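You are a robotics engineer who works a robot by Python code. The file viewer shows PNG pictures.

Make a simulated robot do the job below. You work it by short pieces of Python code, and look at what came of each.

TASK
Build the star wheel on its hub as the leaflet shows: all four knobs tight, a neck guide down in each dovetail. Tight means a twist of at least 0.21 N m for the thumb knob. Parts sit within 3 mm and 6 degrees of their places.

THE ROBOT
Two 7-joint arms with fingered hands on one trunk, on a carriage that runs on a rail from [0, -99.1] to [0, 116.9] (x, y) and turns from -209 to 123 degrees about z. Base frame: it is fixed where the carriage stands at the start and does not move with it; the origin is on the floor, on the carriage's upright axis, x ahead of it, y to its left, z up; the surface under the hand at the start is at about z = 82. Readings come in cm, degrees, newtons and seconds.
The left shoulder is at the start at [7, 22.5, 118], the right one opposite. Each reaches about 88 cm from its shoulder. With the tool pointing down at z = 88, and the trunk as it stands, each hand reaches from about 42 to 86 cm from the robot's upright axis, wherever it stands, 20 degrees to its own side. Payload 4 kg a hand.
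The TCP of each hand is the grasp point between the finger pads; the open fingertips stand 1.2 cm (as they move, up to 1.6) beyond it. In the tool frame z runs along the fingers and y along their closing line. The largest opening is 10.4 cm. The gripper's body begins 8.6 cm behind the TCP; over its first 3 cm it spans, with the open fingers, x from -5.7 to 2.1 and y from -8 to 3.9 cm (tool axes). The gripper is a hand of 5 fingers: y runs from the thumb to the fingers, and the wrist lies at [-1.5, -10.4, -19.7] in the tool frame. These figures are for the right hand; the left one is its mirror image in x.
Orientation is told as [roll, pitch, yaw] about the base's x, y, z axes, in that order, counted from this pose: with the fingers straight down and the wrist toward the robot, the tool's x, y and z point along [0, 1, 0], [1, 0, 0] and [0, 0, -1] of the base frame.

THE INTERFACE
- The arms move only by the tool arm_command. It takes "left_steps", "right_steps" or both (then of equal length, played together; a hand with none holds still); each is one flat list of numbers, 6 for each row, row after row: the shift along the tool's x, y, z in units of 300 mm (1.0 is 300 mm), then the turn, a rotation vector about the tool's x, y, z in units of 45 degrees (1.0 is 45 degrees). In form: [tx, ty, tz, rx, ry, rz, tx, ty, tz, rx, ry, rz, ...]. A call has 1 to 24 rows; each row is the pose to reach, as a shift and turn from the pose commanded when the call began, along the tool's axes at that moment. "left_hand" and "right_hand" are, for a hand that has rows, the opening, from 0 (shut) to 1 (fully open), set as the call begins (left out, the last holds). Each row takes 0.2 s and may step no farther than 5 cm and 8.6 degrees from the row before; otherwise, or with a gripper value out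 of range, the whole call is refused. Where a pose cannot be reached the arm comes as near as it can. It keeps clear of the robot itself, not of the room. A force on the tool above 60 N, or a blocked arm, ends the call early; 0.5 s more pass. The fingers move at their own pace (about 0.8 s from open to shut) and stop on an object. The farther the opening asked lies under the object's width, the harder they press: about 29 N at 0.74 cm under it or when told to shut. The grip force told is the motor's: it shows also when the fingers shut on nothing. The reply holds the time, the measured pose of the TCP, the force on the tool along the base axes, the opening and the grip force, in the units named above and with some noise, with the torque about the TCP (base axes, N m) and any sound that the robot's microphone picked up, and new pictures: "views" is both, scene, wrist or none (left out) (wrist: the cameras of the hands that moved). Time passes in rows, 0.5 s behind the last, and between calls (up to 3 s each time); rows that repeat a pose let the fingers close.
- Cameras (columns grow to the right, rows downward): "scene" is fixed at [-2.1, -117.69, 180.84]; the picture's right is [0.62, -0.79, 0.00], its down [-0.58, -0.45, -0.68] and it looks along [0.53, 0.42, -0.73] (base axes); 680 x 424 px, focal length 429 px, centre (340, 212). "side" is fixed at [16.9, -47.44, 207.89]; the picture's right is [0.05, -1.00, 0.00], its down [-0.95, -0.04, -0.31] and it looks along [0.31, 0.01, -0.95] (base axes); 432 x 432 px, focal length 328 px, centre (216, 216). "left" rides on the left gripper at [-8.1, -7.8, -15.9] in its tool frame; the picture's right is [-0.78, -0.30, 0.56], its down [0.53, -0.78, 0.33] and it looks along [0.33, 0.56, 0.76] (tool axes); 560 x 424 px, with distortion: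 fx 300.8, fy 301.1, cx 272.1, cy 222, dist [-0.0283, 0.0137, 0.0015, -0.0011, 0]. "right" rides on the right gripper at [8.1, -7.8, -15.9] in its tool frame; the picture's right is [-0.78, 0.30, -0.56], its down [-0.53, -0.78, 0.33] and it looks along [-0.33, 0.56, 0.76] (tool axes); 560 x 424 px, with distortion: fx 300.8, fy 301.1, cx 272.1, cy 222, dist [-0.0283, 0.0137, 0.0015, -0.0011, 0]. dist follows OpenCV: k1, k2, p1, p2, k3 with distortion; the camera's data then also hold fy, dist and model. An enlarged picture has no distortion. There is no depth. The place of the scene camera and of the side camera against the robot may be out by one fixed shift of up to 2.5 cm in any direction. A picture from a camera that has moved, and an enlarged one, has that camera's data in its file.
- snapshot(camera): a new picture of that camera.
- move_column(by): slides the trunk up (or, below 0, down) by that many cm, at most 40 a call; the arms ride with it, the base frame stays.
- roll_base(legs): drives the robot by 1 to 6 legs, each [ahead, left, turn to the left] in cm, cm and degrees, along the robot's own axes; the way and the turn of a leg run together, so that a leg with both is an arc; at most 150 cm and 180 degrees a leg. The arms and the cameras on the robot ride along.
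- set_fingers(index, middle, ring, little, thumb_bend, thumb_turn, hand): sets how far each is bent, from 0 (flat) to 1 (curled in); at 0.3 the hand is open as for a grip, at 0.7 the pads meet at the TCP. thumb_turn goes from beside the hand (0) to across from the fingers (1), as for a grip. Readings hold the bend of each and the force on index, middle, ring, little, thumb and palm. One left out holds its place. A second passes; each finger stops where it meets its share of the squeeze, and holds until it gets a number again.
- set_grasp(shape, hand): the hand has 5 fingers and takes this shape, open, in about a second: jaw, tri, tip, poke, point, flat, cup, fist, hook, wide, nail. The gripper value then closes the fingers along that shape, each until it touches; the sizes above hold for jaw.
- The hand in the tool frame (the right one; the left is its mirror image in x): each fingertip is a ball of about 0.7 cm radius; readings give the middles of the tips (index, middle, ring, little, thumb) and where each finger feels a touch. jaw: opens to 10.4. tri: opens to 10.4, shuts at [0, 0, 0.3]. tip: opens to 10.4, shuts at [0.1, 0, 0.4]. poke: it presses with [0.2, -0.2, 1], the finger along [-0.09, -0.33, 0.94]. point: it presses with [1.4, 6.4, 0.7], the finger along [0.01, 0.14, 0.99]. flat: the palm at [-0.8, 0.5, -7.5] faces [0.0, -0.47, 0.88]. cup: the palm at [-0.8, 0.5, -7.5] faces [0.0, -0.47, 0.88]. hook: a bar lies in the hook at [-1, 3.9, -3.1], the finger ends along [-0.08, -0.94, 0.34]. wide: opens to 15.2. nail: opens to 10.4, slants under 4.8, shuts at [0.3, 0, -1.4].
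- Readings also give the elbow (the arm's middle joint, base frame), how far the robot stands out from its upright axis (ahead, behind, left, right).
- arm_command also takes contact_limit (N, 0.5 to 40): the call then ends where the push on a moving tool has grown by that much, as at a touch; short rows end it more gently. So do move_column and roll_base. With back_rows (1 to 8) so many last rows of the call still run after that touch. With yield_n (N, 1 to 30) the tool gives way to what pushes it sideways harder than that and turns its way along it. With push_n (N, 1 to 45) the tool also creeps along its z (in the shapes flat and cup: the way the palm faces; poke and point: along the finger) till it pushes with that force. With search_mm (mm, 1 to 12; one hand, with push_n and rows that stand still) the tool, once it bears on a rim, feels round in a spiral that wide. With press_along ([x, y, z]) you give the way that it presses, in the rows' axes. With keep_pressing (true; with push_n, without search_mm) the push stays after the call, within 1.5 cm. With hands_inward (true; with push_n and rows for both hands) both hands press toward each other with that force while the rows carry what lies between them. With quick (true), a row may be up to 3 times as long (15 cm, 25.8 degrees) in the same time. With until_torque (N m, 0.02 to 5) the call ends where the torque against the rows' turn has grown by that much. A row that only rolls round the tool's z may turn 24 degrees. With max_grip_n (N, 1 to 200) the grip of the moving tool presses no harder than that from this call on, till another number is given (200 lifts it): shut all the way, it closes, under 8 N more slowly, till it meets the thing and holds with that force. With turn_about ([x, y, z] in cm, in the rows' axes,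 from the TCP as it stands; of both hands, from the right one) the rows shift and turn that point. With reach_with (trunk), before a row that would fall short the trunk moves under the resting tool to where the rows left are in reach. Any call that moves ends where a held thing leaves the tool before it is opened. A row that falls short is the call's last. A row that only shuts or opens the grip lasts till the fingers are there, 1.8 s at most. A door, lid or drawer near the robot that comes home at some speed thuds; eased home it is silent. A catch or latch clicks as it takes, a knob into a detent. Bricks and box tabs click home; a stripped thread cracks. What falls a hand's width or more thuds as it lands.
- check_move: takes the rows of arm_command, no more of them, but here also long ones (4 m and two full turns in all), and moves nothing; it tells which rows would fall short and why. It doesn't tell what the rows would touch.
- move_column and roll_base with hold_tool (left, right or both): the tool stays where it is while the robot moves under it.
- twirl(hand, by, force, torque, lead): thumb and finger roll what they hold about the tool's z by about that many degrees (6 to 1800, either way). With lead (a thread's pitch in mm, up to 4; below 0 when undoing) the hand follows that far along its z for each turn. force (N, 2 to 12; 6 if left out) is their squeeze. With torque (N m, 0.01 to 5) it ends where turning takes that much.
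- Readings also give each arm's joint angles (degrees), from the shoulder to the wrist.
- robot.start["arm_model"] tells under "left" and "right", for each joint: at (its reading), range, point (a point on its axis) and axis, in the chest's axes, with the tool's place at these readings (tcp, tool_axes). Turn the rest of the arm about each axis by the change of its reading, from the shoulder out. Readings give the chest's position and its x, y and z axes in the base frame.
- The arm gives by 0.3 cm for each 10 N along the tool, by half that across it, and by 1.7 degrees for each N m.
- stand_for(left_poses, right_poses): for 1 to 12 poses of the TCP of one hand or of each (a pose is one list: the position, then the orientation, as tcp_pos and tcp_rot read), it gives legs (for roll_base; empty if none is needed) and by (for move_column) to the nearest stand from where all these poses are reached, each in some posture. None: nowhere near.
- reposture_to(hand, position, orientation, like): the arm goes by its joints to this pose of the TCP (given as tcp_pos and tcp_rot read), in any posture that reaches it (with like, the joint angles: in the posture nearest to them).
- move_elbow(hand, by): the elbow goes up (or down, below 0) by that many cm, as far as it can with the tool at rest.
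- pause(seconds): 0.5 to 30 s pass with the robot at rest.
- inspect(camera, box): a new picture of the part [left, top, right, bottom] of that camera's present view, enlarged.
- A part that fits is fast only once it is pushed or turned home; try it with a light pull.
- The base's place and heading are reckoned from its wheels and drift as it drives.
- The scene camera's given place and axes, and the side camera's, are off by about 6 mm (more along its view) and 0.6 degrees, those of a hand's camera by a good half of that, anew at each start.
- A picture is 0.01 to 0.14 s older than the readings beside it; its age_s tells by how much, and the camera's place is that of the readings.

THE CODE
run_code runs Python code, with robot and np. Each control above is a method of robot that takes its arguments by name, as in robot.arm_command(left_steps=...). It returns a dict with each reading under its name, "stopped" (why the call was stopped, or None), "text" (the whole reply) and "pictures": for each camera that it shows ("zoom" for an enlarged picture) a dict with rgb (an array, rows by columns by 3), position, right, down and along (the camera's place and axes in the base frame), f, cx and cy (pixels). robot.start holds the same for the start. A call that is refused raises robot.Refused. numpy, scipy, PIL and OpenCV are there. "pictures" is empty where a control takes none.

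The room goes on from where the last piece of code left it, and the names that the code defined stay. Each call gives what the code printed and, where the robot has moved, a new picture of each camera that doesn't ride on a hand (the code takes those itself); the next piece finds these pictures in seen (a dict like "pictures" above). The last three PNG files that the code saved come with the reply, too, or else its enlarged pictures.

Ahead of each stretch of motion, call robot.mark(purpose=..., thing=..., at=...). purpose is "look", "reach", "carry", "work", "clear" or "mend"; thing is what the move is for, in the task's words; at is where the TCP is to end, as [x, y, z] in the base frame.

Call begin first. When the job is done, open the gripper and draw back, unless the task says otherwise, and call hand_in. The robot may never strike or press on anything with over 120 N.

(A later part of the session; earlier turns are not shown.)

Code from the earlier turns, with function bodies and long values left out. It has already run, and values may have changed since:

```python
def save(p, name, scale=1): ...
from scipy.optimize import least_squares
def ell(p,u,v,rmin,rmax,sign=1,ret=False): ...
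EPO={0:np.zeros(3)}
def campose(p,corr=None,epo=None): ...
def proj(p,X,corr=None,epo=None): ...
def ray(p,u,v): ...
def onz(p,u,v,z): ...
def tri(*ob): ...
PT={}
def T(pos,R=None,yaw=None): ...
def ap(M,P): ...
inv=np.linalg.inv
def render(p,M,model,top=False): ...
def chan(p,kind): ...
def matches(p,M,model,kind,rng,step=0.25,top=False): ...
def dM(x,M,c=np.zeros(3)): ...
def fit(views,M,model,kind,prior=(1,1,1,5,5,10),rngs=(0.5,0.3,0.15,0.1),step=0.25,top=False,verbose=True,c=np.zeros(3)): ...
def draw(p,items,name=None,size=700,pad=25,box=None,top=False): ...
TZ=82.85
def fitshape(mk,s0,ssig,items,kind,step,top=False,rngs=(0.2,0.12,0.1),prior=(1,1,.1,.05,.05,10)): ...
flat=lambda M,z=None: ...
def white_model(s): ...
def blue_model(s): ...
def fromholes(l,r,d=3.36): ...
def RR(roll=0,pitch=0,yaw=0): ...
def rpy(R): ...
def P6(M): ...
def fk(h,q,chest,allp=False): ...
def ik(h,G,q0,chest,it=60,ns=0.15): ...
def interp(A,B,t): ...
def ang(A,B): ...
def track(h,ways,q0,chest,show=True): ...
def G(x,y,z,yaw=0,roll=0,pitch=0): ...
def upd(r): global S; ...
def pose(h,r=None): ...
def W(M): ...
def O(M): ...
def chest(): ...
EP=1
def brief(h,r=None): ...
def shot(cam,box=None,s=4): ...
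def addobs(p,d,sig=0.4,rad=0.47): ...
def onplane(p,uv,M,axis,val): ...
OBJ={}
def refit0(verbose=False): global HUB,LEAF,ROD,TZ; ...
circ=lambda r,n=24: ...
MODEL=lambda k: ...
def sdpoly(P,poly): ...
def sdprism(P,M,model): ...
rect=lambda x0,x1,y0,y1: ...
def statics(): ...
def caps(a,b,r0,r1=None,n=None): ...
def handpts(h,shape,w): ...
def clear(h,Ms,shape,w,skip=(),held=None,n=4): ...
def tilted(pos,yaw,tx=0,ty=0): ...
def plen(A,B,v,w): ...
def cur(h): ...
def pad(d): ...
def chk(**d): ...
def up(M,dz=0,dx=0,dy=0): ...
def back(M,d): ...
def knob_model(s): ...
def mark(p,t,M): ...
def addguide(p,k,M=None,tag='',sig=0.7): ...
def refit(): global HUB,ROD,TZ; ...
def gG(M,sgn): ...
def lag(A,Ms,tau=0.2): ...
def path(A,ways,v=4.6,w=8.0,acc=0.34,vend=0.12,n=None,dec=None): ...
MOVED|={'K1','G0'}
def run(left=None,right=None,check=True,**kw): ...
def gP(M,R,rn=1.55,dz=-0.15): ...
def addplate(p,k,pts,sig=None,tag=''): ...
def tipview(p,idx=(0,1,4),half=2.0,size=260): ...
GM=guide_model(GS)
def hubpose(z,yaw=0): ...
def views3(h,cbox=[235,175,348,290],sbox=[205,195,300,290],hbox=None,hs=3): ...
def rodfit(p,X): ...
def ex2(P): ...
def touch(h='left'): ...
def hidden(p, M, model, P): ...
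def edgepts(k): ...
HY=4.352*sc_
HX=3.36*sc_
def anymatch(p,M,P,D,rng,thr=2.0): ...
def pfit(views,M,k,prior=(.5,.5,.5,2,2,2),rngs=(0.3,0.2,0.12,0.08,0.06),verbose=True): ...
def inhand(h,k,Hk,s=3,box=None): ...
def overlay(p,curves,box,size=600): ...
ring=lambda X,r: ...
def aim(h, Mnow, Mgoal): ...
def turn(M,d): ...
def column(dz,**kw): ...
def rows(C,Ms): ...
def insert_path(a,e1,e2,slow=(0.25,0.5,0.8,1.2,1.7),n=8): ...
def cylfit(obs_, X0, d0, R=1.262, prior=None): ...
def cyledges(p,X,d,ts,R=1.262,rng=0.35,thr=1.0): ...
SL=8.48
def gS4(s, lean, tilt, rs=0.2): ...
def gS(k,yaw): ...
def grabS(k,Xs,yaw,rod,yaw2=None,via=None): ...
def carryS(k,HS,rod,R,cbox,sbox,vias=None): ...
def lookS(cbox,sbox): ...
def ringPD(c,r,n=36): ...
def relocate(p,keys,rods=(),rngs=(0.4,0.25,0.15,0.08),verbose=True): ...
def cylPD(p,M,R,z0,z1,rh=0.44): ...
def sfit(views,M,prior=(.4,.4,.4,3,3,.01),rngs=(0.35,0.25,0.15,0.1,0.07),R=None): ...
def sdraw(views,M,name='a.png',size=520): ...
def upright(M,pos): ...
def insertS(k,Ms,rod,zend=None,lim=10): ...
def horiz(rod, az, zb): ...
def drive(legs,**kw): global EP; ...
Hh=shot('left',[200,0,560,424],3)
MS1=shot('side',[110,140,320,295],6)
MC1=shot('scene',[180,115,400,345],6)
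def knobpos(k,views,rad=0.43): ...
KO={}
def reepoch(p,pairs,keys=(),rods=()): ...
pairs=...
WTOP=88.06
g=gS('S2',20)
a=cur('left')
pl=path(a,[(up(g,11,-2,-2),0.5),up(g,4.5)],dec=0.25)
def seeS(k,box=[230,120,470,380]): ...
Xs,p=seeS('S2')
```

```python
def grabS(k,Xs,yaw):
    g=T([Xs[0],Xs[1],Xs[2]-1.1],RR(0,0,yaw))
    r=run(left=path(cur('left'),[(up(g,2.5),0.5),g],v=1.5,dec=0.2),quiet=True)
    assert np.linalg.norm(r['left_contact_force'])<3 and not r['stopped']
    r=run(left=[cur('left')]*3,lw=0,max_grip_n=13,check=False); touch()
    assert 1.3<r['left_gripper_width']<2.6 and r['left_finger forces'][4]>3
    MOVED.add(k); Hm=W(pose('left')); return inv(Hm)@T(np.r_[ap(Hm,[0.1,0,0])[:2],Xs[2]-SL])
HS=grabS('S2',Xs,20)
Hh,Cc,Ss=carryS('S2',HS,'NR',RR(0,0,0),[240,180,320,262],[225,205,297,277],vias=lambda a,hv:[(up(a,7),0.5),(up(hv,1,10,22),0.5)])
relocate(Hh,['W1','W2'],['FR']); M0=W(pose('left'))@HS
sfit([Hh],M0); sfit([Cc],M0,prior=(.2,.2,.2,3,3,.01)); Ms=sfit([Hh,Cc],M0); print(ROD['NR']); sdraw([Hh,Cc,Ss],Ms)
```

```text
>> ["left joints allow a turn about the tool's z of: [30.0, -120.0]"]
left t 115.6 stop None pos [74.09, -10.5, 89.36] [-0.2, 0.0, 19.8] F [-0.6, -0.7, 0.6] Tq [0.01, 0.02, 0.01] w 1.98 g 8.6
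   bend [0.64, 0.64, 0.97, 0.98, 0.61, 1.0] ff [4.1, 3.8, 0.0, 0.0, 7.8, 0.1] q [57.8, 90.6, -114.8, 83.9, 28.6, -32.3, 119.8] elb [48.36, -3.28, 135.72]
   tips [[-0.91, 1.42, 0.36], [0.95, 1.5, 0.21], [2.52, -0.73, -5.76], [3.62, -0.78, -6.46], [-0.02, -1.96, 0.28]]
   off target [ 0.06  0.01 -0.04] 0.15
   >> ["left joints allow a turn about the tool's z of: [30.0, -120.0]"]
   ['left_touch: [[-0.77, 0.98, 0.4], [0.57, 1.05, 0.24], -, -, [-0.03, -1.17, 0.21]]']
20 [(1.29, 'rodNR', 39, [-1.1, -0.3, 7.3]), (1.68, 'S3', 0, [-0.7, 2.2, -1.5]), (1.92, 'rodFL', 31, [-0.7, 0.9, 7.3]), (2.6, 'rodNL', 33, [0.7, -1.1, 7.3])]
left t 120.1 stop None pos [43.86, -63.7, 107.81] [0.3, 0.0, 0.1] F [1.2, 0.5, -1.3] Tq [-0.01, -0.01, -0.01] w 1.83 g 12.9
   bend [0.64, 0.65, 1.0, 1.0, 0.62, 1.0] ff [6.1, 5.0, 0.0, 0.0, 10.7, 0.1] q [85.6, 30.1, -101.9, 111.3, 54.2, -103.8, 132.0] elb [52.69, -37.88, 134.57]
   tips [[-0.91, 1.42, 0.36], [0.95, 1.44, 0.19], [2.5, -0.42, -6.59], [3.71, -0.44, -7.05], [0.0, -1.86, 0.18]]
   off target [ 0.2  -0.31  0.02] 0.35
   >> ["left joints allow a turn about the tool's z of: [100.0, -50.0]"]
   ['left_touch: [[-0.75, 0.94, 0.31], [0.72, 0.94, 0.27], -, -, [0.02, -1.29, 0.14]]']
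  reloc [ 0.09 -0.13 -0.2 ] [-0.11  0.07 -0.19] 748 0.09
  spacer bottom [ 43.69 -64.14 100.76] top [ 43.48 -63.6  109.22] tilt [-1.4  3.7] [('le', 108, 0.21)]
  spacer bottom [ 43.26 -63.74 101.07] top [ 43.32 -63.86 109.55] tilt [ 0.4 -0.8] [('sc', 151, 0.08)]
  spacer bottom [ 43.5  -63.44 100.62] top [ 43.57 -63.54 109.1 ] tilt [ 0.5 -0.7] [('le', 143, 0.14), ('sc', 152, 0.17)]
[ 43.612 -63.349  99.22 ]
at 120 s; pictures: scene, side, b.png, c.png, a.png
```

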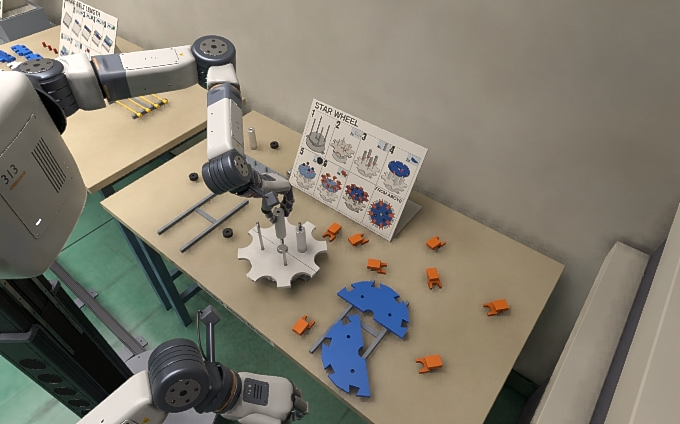

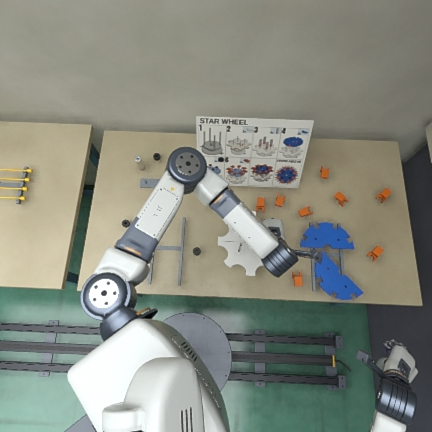

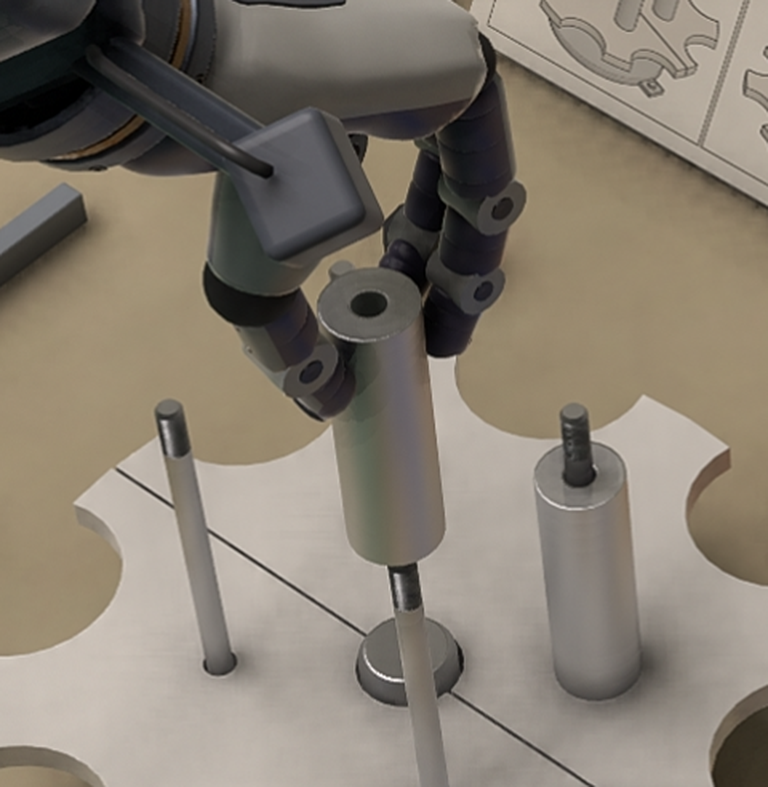

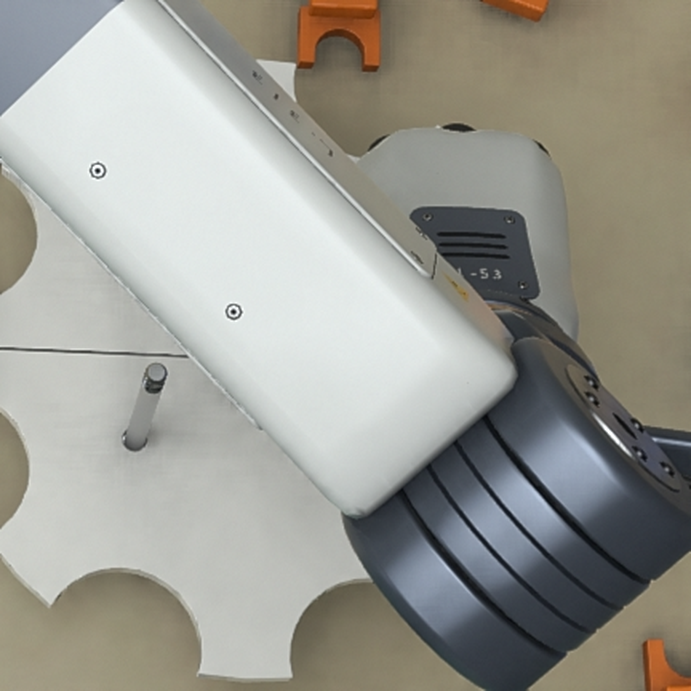

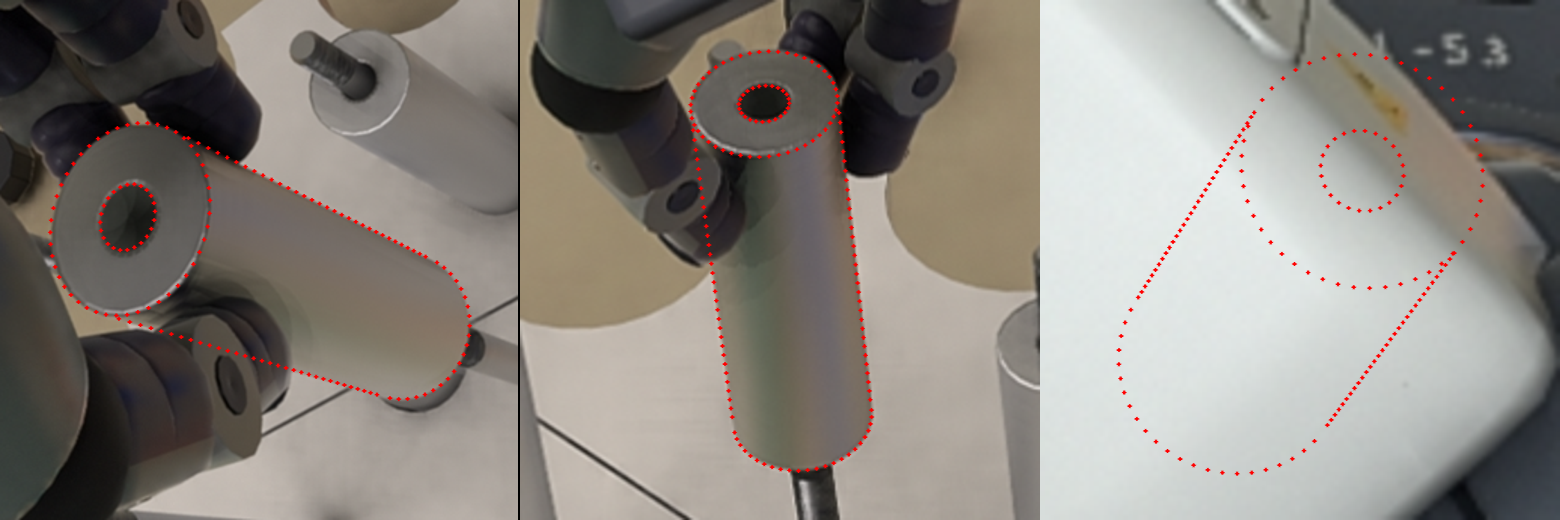

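```python
sfit([Hh],Ms,rngs=(0.12,0.1,0.07))
r,e2,HS=insertS('S2',Ms,'NR')
Cc=shot('scene',[245,195,325,290],6); save(Cc,'b.png',1.4)
```

```text
spacer bottom [ 43.49 -63.43 100.62] top [ 43.56 -63.55 109.1 ] tilt [ 0.5 -0.8] [('le', 146, 0.08)]
left t 126.0 stop None pos [43.72, -63.45, 95.31] [-0.4, -0.5, 0.0] F [-3.7, -1.4, 1.9] Tq [0.01, 0.02, 0.01] w 1.77 g 13.4
   bend [0.64, 0.66, 1.0, 1.0, 0.62, 1.0] ff [5.9, 4.5, 0.0, 0.0, 12.9, 0.1] q [74.0, 26.5, -109.5, 101.4, 41.9, -93.9, 136.3] elb [51.12, -38.77, 127.7]
   tips [[-0.91, 1.42, 0.36], [0.98, 1.37, 0.26], [2.5, -0.42, -6.59], [3.71, -0.44, -7.05], [0.02, -1.86, 0.3]]
   off target [-0.19  0.07 -0.04] 0.11
   >> ["left joints allow a turn about the tool's z of: [110.0, -60.0]"]
   ['left_touch: [[-0.65, 0.9, 0.48], [0.69, 0.84, 0.23], -, -, [-0.12, -1.35, 0.27]]']
  bottom now [ 43.423 -63.273  88.116]
at 126 s; pictures: scene, side, b.png
```

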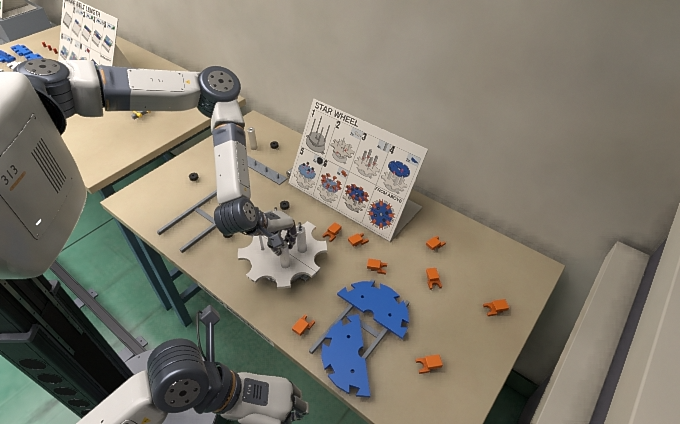

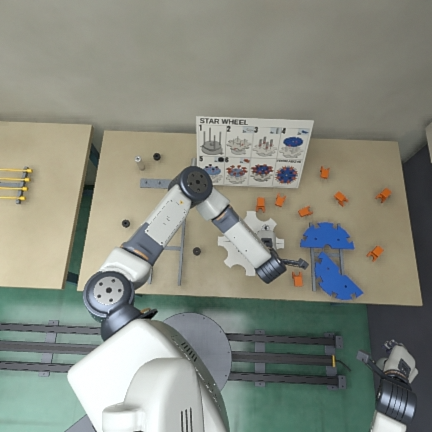

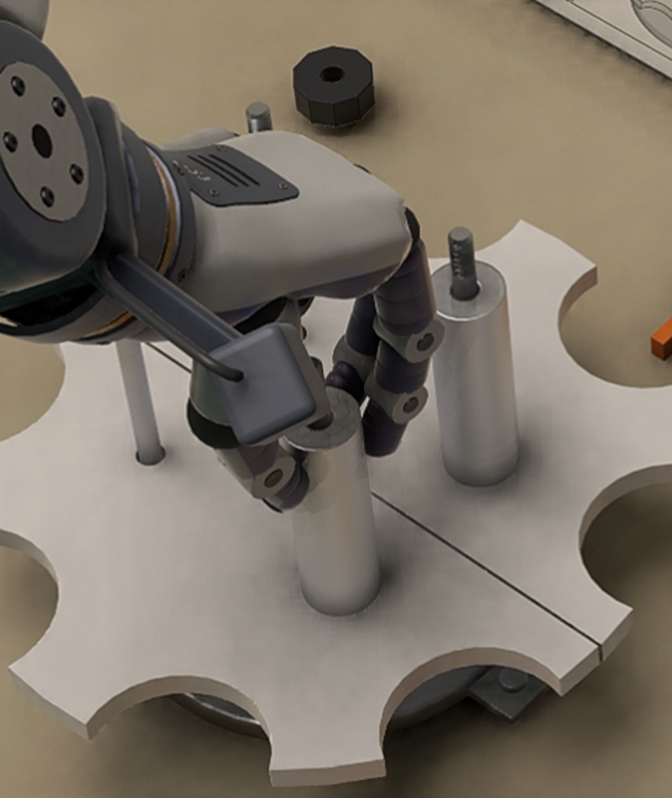

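```python
OBJ['S2']=T([*ROD['NR'][:2],WTOP])
a=cur('left'); g=gS('S3',5)
pl=[a]+path(a,[(up(a,8.5),4),(up(g,13,-17,-22),0.5),(up(g,10,-1,-1),0.5),up(g,4.5)],dec=0.25); print(len(pl),clear('left',lag(a,pl),'tri',4.0))
r=chk(left=pl[::2]+[g,up(g,8),G(56,-35,108,0),G(43.6,-54.5,108,0),G(43.6,-54.5,95.5,0)])
if r['text'].startswith('every'):
    mark('reach','third spacer',g); r=run(left=pl,lw=0.38); Xs,p=seeS('S3')
```

```text
20 [(0.44, 'S2', 0, [0.0, -2.7, 0.2]), (1.03, 'rodNR', 0, [2.4, 0.0, -3.7]), (1.71, 'S1', 1, [1.0, 2.8, -1.5]), (2.21, 'rodFR', 1, [1.0, 3.1, -3.7])]
every row is in reach
left fingertips at the last pose, as now bent (base frame): [[45.0, -55.3, 95.0], [45.0, -53.4, 95.1], [43.2, -51.9, 102.0], [43.1, -50.7, 102.5], [41.7, -54.4, 95.1]]
left t 132.0 stop None pos [78.94, -12.98, 93.95] [0.1, 0.2, 4.8] F [-0.3, 0.3, -0.8] Tq [0.0, -0.03, 0.0] w 4.06 g 0.0
   bend [0.55, 0.55, 0.95, 0.96, 0.54, 1.0] ff [0.0, 0.0, 0.0, 0.0, 0.0, 0.0] q [74.1, 93.1, -119.9, 79.0, 45.6, -24.7, 83.8] elb [47.61, -2.26, 135.79]
   tips [[-0.92, 2.65, 0.45], [0.81, 2.71, 0.32], [2.45, -0.69, -5.52], [3.61, -0.8, -6.2], [0.14, -2.81, 0.35]]
   off target [-0.27  0.07 -0.  ] 0.25
   >> ["left joints allow a turn about the tool's z of: [10.0, -110.0]"]
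  spacer bottom [ 78.81 -13.21  82.14] top [ 78.84 -13.21  90.62] tilt [0.2 0.1] [('le', 156, 0.14)]
  map [ 79.005 -13.08   82.07 ]
at 132 s; pictures: scene, side, a.png
```

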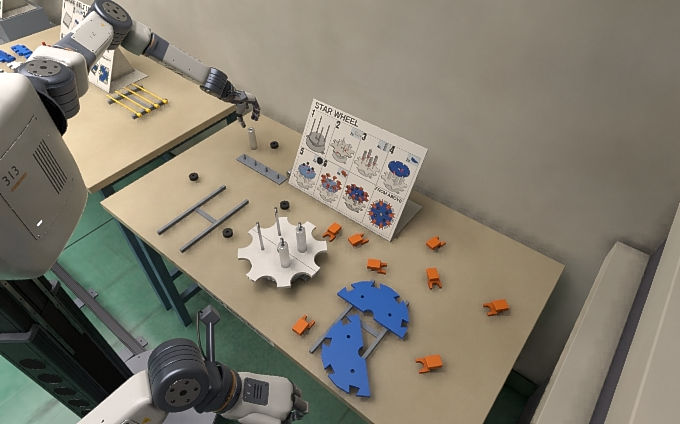

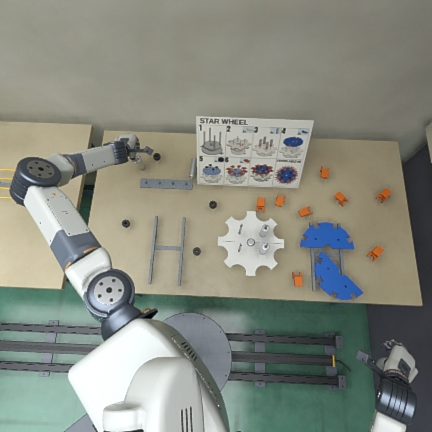

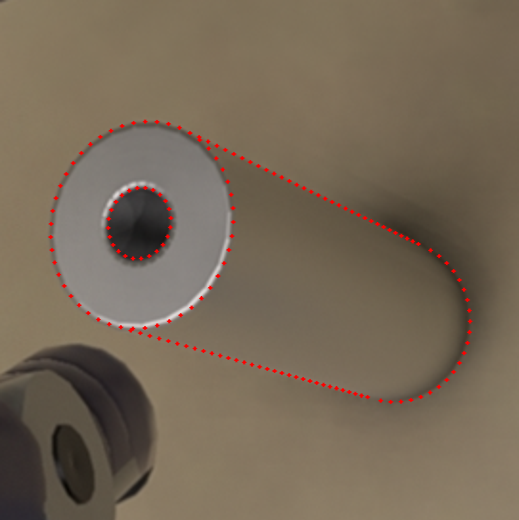

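```python
HS=grabS('S3',Xs,5)
Hh,Cc,Ss=carryS('S3',HS,'NL',RR(0,0,0),[220,165,300,247],[195,205,267,277],vias=lambda a,hv:[(up(a,7),0.5),(up(hv,1,12,17),0.5)])
relocate(Hh,['W1','W2'],['FR','NR']); M0=W(pose('left'))@HS
Ms=sfit([Hh,Cc],M0,rngs=(0.5,0.35,0.25,0.15,0.1,0.07)); sfit([Hh],Ms,rngs=(0.12,0.1,0.07)); print(ROD['NL']); sdraw([Hh,Cc,Ss],Ms)
```

```text
>> ["left joints allow a turn about the tool's z of: [70.0, -100.0]"]
left t 135.8 stop None pos [78.94, -13.2, 89.42] [0.1, 0.1, 4.8] F [-0.9, -0.9, 0.2] Tq [-0.01, 0.01, -0.03] w 1.85 g 13.7
   bend [0.66, 0.63, 1.0, 1.0, 0.62, 1.0] ff [4.9, 6.4, 0.1, 0.0, 10.8, 0.0] q [67.6, 85.7, -123.5, 72.4, 35.4, -18.8, 101.5] elb [49.82, -5.31, 134.43]
   tips [[-0.93, 1.25, 0.38], [0.97, 1.62, 0.41], [2.5, -0.71, -6.31], [3.61, -0.65, -6.83], [-0.15, -1.7, 0.17]]
   off target [-0.01 -0.02 -0.07] 0.13
   >> ["left joints allow a turn about the tool's z of: [70.0, -100.0]"]
   ['left_touch: [[-0.56, 0.96, 0.41], [0.83, 1.12, 0.43], -, -, [-0.02, -1.18, 0.17]]']
19 [(1.39, 'rodNL', 37, [-0.9, -0.8, 7.3]), (4.19, 'rodFL', 34, [-0.5, 1.1, 7.3]), (5.0, 'K3', 3, [-1.0, 0.7, 7.3]), (7.37, 'rodNR', 41, [-1.2, 0.1, 7.3])]
left t 140.1 stop None pos [43.74, -54.53, 107.64] [-0.1, 0.0, -0.1] F [0.0, 0.5, -1.6] Tq [-0.01, 0.03, 0.0] w 1.78 g 13.0
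   bend [0.66, 0.63, 1.0, 1.0, 0.62, 1.0] ff [4.4, 6.8, 0.1, 0.0, 10.7, 0.0] q [82.8, 43.1, -102.2, 128.7, 49.7, -107.4, 135.6] elb [54.95, -30.35, 133.26]
   tips [[-0.91, 1.17, 0.46], [0.85, 1.59, 0.42], [2.56, -0.38, -6.59], [3.68, -0.65, -7.13], [-0.01, -1.62, 0.16]]
   off target [ 0.08  0.02 -0.11] 0.1
   >> ["left joints allow a turn about the tool's z of: [290.0, -40.0]"]
   ['left_touch: [[-0.6, 0.82, 0.32], [0.81, 1.06, 0.4], -, -, [0.09, -1.2, 0.2]]']
  reloc [-0.02 -0.03 -0.14] [-0.04  0.23 -0.02] 617 0.08
  spacer bottom [ 43.53 -54.11 100.32] top [ 43.76 -54.09 108.8 ] tilt [1.5 0.1] [('le', 146, 0.14), ('sc', 149, 0.18)]
  spacer bottom [ 43.46 -54.15 100.49] top [ 43.66 -54.17 108.97] tilt [ 1.3 -0.1] [('le', 146, 0.06)]
[ 43.607 -54.538  99.131]
at 140 s; pictures: scene, side, b.png, c.png, a.png
```

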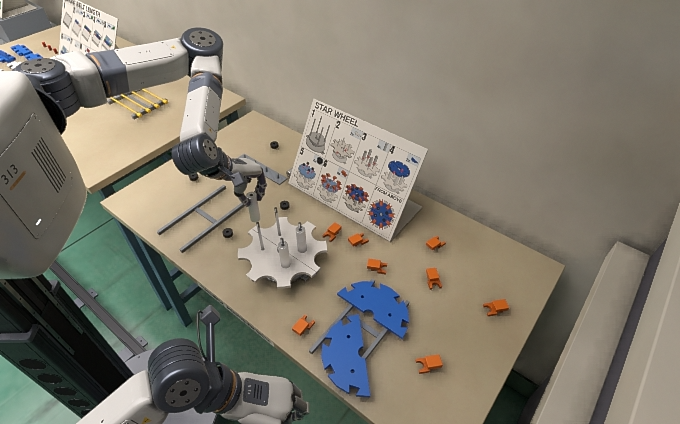

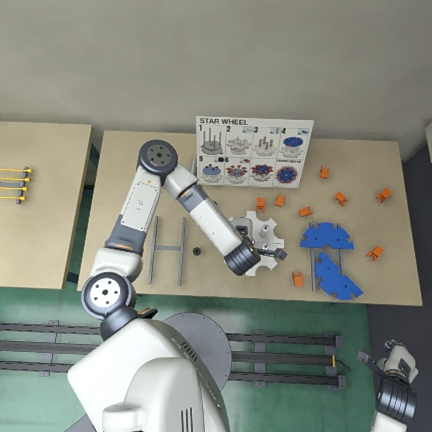

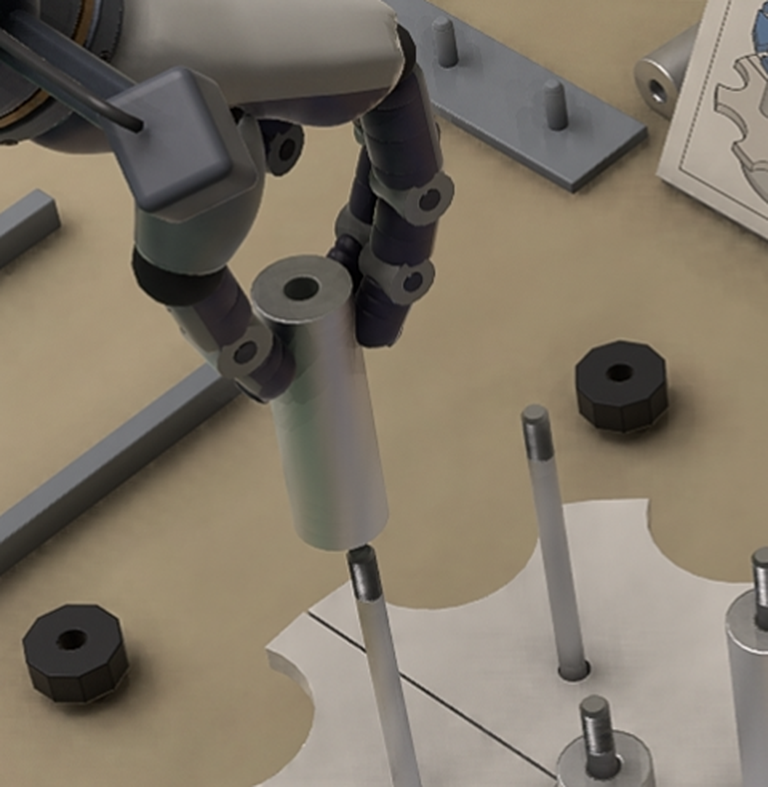

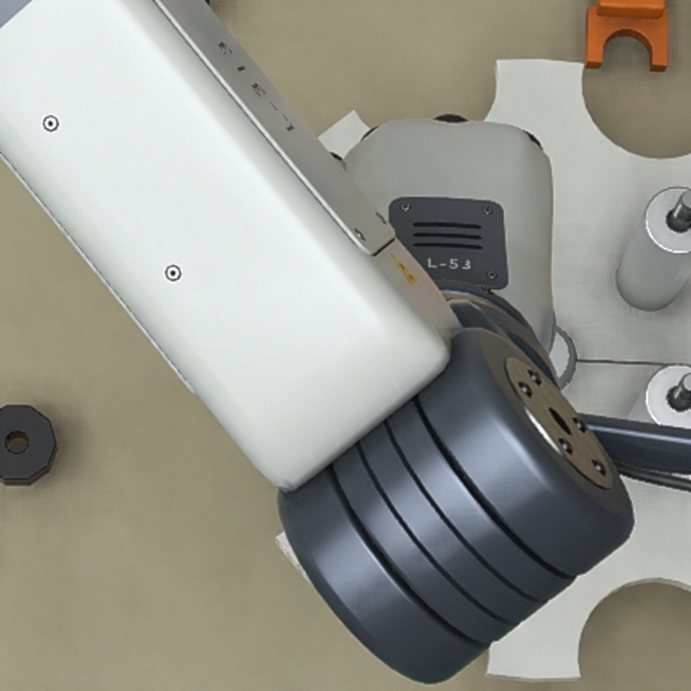

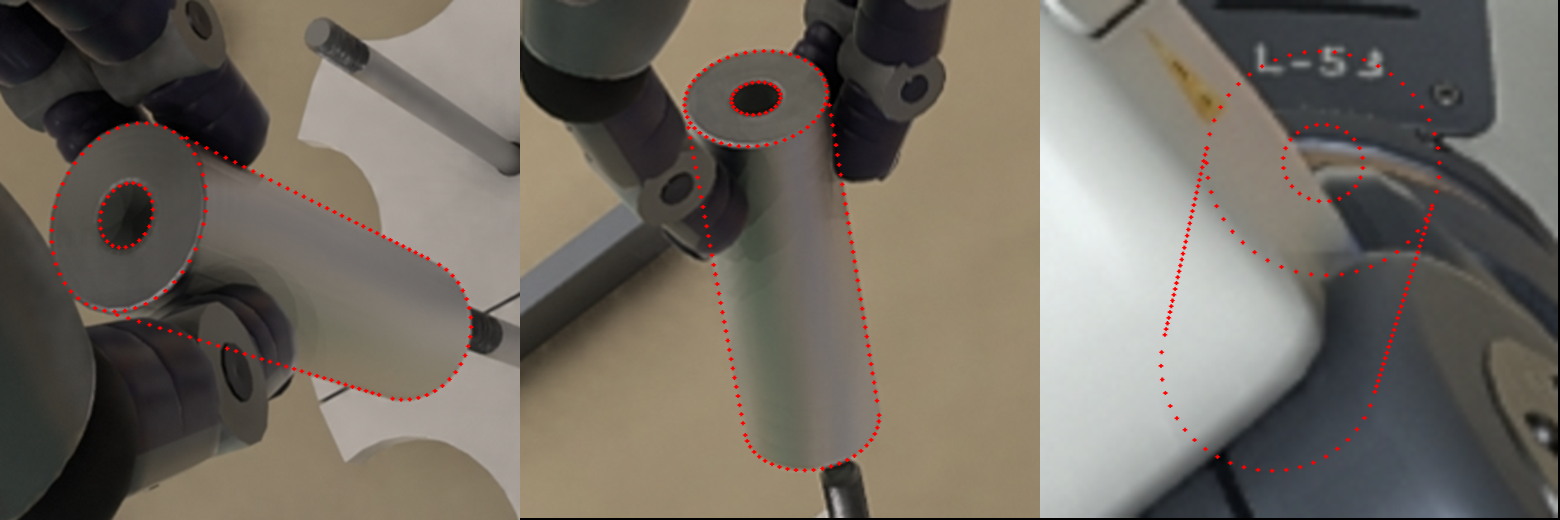

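```python
ROD['NL']=np.array([43.61,-54.565,99.17])
r,e2,HS=insertS('S3',Ms,'NL')
Cc=shot('scene',[225,185,325,285],6); save(Cc,'b.png',1.3)
```

```text
left t 145.9 stop None pos [43.71, -55.05, 95.57] [0.1, -1.4, -0.2] F [-0.5, 1.7, 0.0] Tq [0.0, 0.03, 0.02] w 1.8 g 13.1
   bend [0.67, 0.64, 1.0, 1.0, 0.62, 1.0] ff [4.0, 6.4, 0.0, 0.0, 11.2, 0.0] q [71.0, 37.5, -111.0, 116.5, 35.1, -98.7, 140.0] elb [53.69, -32.23, 127.14]
   tips [[-0.91, 1.17, 0.46], [0.85, 1.59, 0.42], [2.56, -0.38, -6.59], [3.68, -0.65, -7.13], [-0.01, -1.62, 0.16]]
   off target [ 0.09 -0.05  0.09] 0.2
   >> ["left joints allow a turn about the tool's z of: [100.0, -50.0]"]
   ['left_touch: [[-0.59, 0.79, 0.34], [0.85, 1.11, 0.41], -, -, [0.16, -1.21, 0.22]]']
  bottom now [ 43.68 -54.6   88.25]
at 146 s; pictures: scene, side, b.png
```

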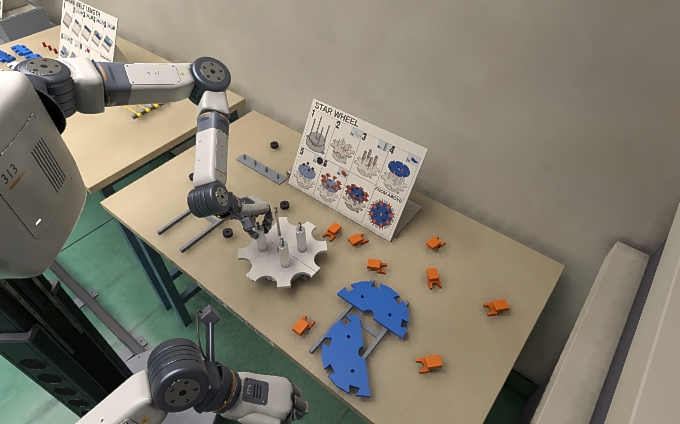

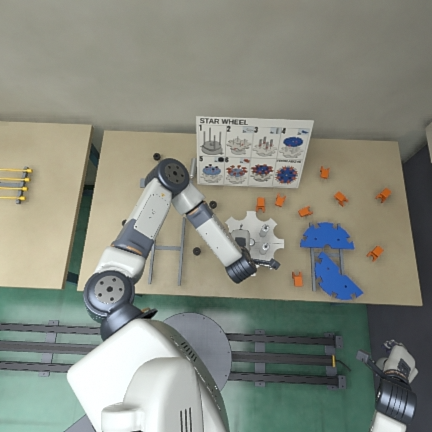

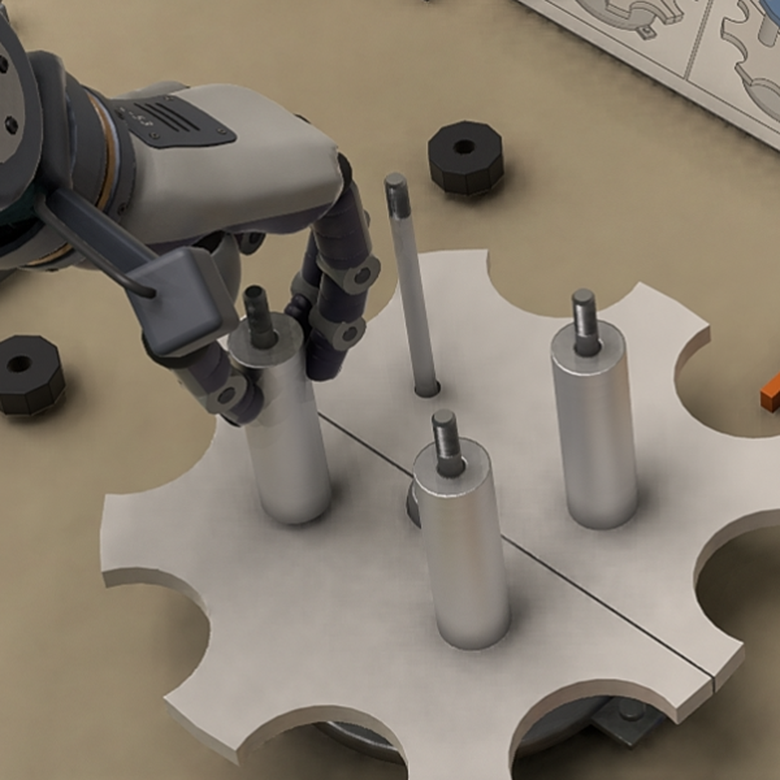

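```python
OBJ['S3']=T([*ROD['NL'][:2],WTOP])
g4=gS4(5.8,14,0); hov=up(g4,6.5,-1.5,6.5); a=cur('left'); hi=up(hov,22)
pl=[a]+path(a,[(up(a,9),4),hi],dec=0.25); print(len(pl),clear('left',lag(a,pl)+[up(hov,z) for z in(15,10,5,0)],'tri',3.8,n=6))
mark('reach','lying spacer',g4)
r=run(left=pl,lw=0.35)
r=column(-22); brief('left')
Hh=shot('left',[200,60,500,380],3); save(Hh,'a.png')
```

```text
18 [(0.59, 'S3', 0, [1.0, 2.7, -1.5]), (0.66, 'rodNL', 2, [2.5, 0.4, -3.2]), (2.52, 'rodFL', 0, [1.0, 3.1, -3.7]), (4.98, 'leaf', 42, [2.6, 3.4, -3.1]), (5.79, 'S2', 1, [-0.7, 2.7, -1.5]), (6.14, 'hub', 1, [-0.7, 2.6, 0.4])]
left t 150.9 stop None pos [79.32, -28.35, 112.42] [0.2, -14.3, -94.5] F [-0.7, 0.7, 0.9] Tq [0.0, -0.01, -0.02] w 3.73 g 0.0
   bend [0.56, 0.56, 0.95, 0.96, 0.55, 1.0] ff [0.0, 0.0, 0.1, 0.0, 0.1, 0.1] q [89.8, 83.0, -108.5, 49.0, 155.8, -73.4, -95.2] elb [51.28, -7.6, 136.51]
   tips [[-0.81, 2.46, 0.4], [0.8, 2.42, 0.42], [2.47, -0.69, -5.48], [3.73, -0.87, -6.18], [-0.02, -2.65, 0.31]]
   off target [-0.08 -0.01 -0.01] 0.37
   >> ["left joints allow a turn about the tool's z of: [30.0, -230.0]"]
column None [-0.13, -33.5, 115.01] [79.47, -28.29, 90.57] [10.64, -94.26, 85.42]
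left t 154.3 stop None pos [79.47, -28.29, 90.57] [0.3, -14.2, -94.5] F [0.2, -0.4, 0.6] Tq [-0.02, -0.01, -0.01] w 3.73 g 0.1
   bend [0.56, 0.56, 0.95, 0.96, 0.55, 1.0] ff [0.0, 0.0, 0.0, 0.0, 0.0, 0.0] q [94.0, 82.8, -113.9, 49.1, 157.1, -73.1, -95.7] elb [51.29, -7.76, 114.49]
   tips [[-0.81, 2.46, 0.4], [0.8, 2.42, 0.42], [2.47, -0.69, -5.48], [3.73, -0.87, -6.18], [-0.02, -2.65, 0.31]]
at 154 s; pictures: scene, side, a.png
```

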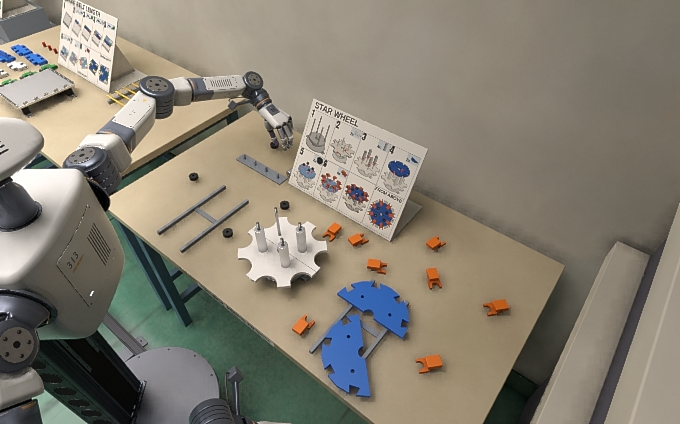

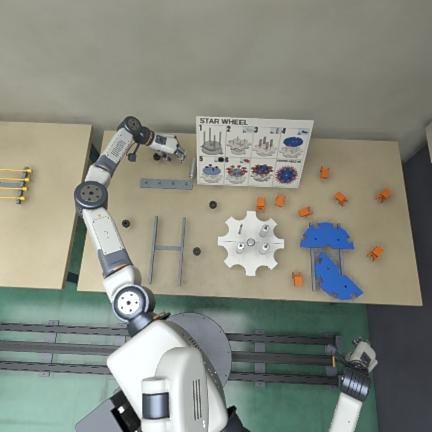

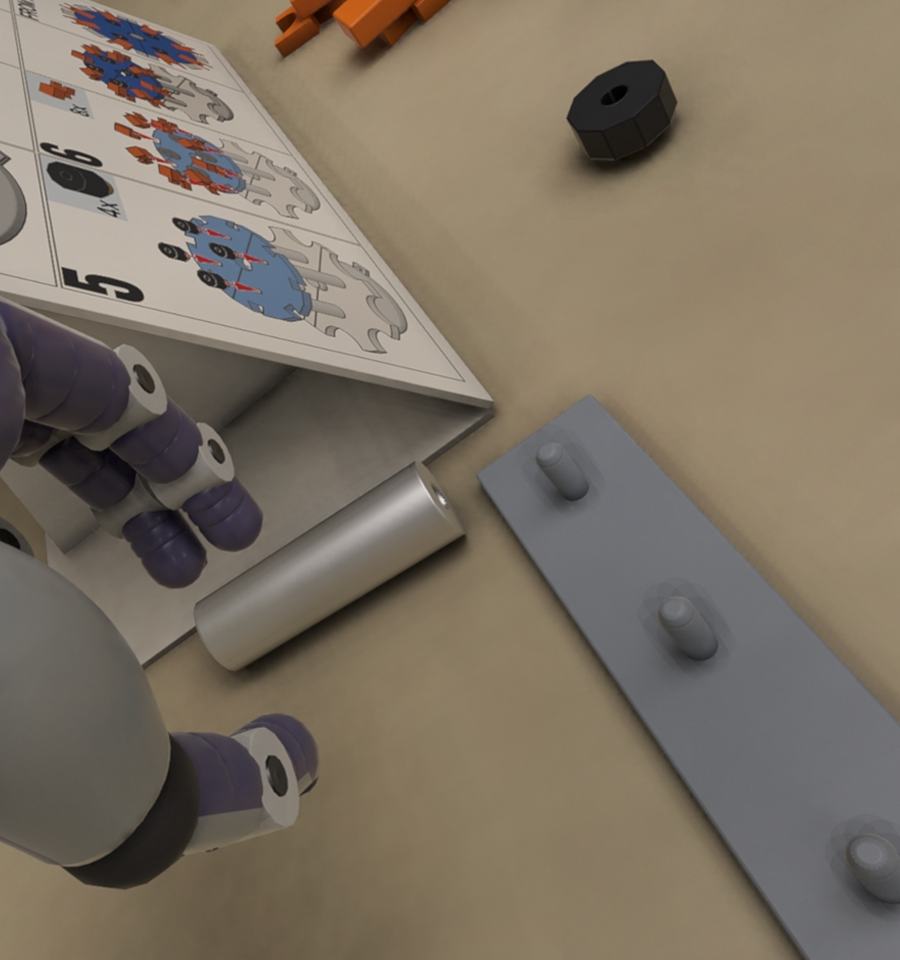

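```python
print('strut',onz(Hh,294,369,TZ+0.35),onz(Hh,225,425,TZ+0.35),'corner',onz(Hh,494,402,LEAF[2]),LEAF,'base edge',onz(Hh,150,661,TZ+0.35))
t,d=ray(Hh,30,300); print('board edge',t+d*(LEAF[1]-t[1])/d[1])
M4=sfit([Hh],OBJ['S4'],prior=(.5,.5,.15,.01,.1,2),rngs=(0.7,0.5,0.3,0.15,0.1)); print(OBJ['S4'][:3,3],ap(OBJ['S4'],[0,0,SL])); sdraw([Hh],M4)
off=ap(M4,[0,0,5.8])-ap(OBJ['S4'],[0,0,5.8]); print('offset',off)
g=up(g4,off[2]*0.7,off[0],off[1]); a=cur('left')
pl=path(a,[(up(g,3.2,0.4,3.6),0.5),(up(g,2.9,0.3,0.2),0.5),g],v=1.2,dec=0.15)
print(len(pl),clear('left',[up(M,-off[2],-off[0],-off[1]) for M in lag(a,pl)],'tri',3.7,n=5)); r=chk(left=pl)
```

```text
strut [ 77.466 -45.507  82.464] [ 81.105 -45.453  82.464] corner [ 72.21  -37.248  82.629] [ 72.274 -37.045  82.629] base edge [ 87.032 -37.028  82.464]
board edge [ 79.533 -37.045  95.339]
  spacer bottom [ 75.08 -34.63  83.37] top [ 83.54 -35.28  83.36] tilt [57.1 -4.4] [('le', 159, 0.11)]
[ 75.003 -34.547  83.394] [ 83.457 -35.209  83.394]
offset [ 0.079 -0.07  -0.032]
13 [(0.25, 'table', 29, [0.0, -2.6, 0.2]), (0.55, 'S4', 29, [0.0, -2.6, 0.2]), (0.73, 'leaf', 21, [-0.5, 2.3, -8.6]), (1.06, 'leafbase', 29, [-0.7, 2.6, 0.4]), (6.05, 'pegs', 29, [-0.7, 2.6, 0.4])]
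every row is in reach
left fingertips at the last pose, as now bent (base frame): [[79.7, -37.3, 84.0], [81.4, -37.4, 84.0], [83.5, -33.1, 88.9], [84.7, -32.9, 89.6], [81.0, -32.3, 82.8]]
at 154 s; pictures: scene, side, a.png
```

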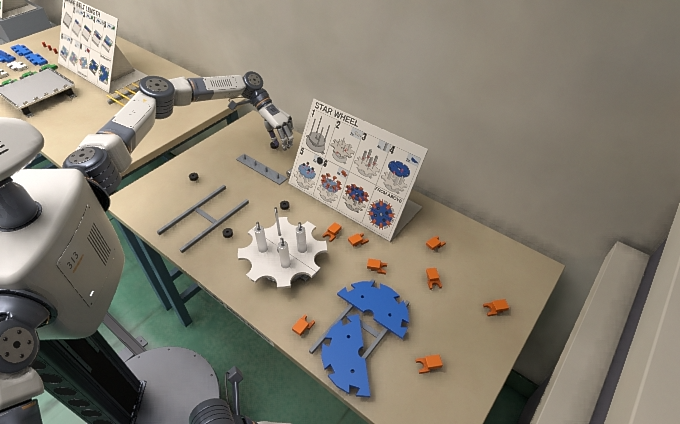

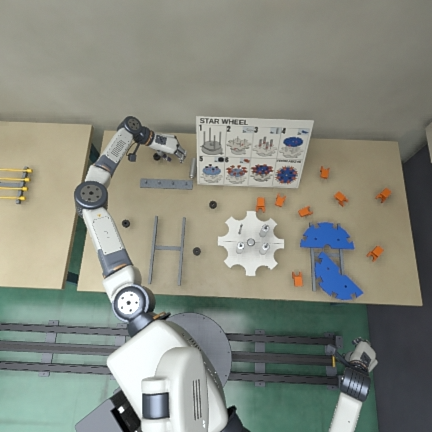

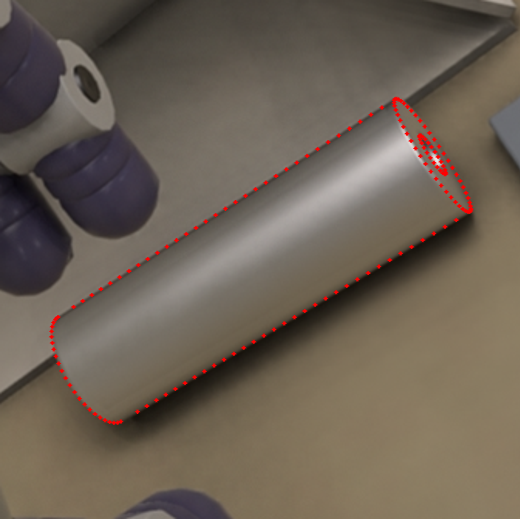

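```python
g=up(g,0.12,0.15,0.03)
pl=path(a,[(up(g,3.1,0.4,3.6),0.5),(up(g,2.8,0.3,0.25),0.5),g],v=1.2,dec=0.15)
r=run(left=pl,contact_limit=3); touch()
Hh=shot('left',[200,120,440,380],3); save(Hh,'a.png')
Ss=shot('side',[150,130,222,202],6); save(Ss,'b.png',1.6)
M4=sfit([Hh],M4,prior=(.5,.5,.15,.01,.1,2),rngs=(0.3,0.15,0.1)); print('in hand',ap(inv(W(pose('left')))@M4,[[0,0,0],[0,0,5.8],[0,0,SL]]))
```

```text
left t 159.2 stop None pos [81.04, -34.92, 83.89] [-0.3, -13.7, -94.4] F [-0.3, -0.3, -0.2] Tq [-0.01, -0.02, 0.02] w 3.76 g 0.0
   bend [0.56, 0.56, 0.95, 0.96, 0.55, 1.0] ff [0.1, 0.0, 0.0, 0.1, 0.0, 0.0] q [66.1, 70.2, -86.1, 37.8, 153.9, -70.4, -96.9] elb [53.7, -13.7, 109.89]
   tips [[-0.81, 2.46, 0.4], [0.8, 2.42, 0.42], [2.47, -0.69, -5.48], [3.73, -0.87, -6.18], [-0.02, -2.65, 0.31]]
   off target [-0.08 -0.04 -0.14] 0.43
   >> ["left joints allow a turn about the tool's z of: [10.0, -50.0]"]
   []
  spacer bottom [ 75.09 -34.53  83.31] top [ 83.55 -35.1   83.3 ] tilt [57.2 -3.9] [('le', 135, 0.15)]
in hand [[-5.869 -0.111  0.599]
 [-0.069 -0.154  0.565]
 [ 2.61  -0.174  0.55 ]]
at 159 s; pictures: scene, side, a.png, b.png
```

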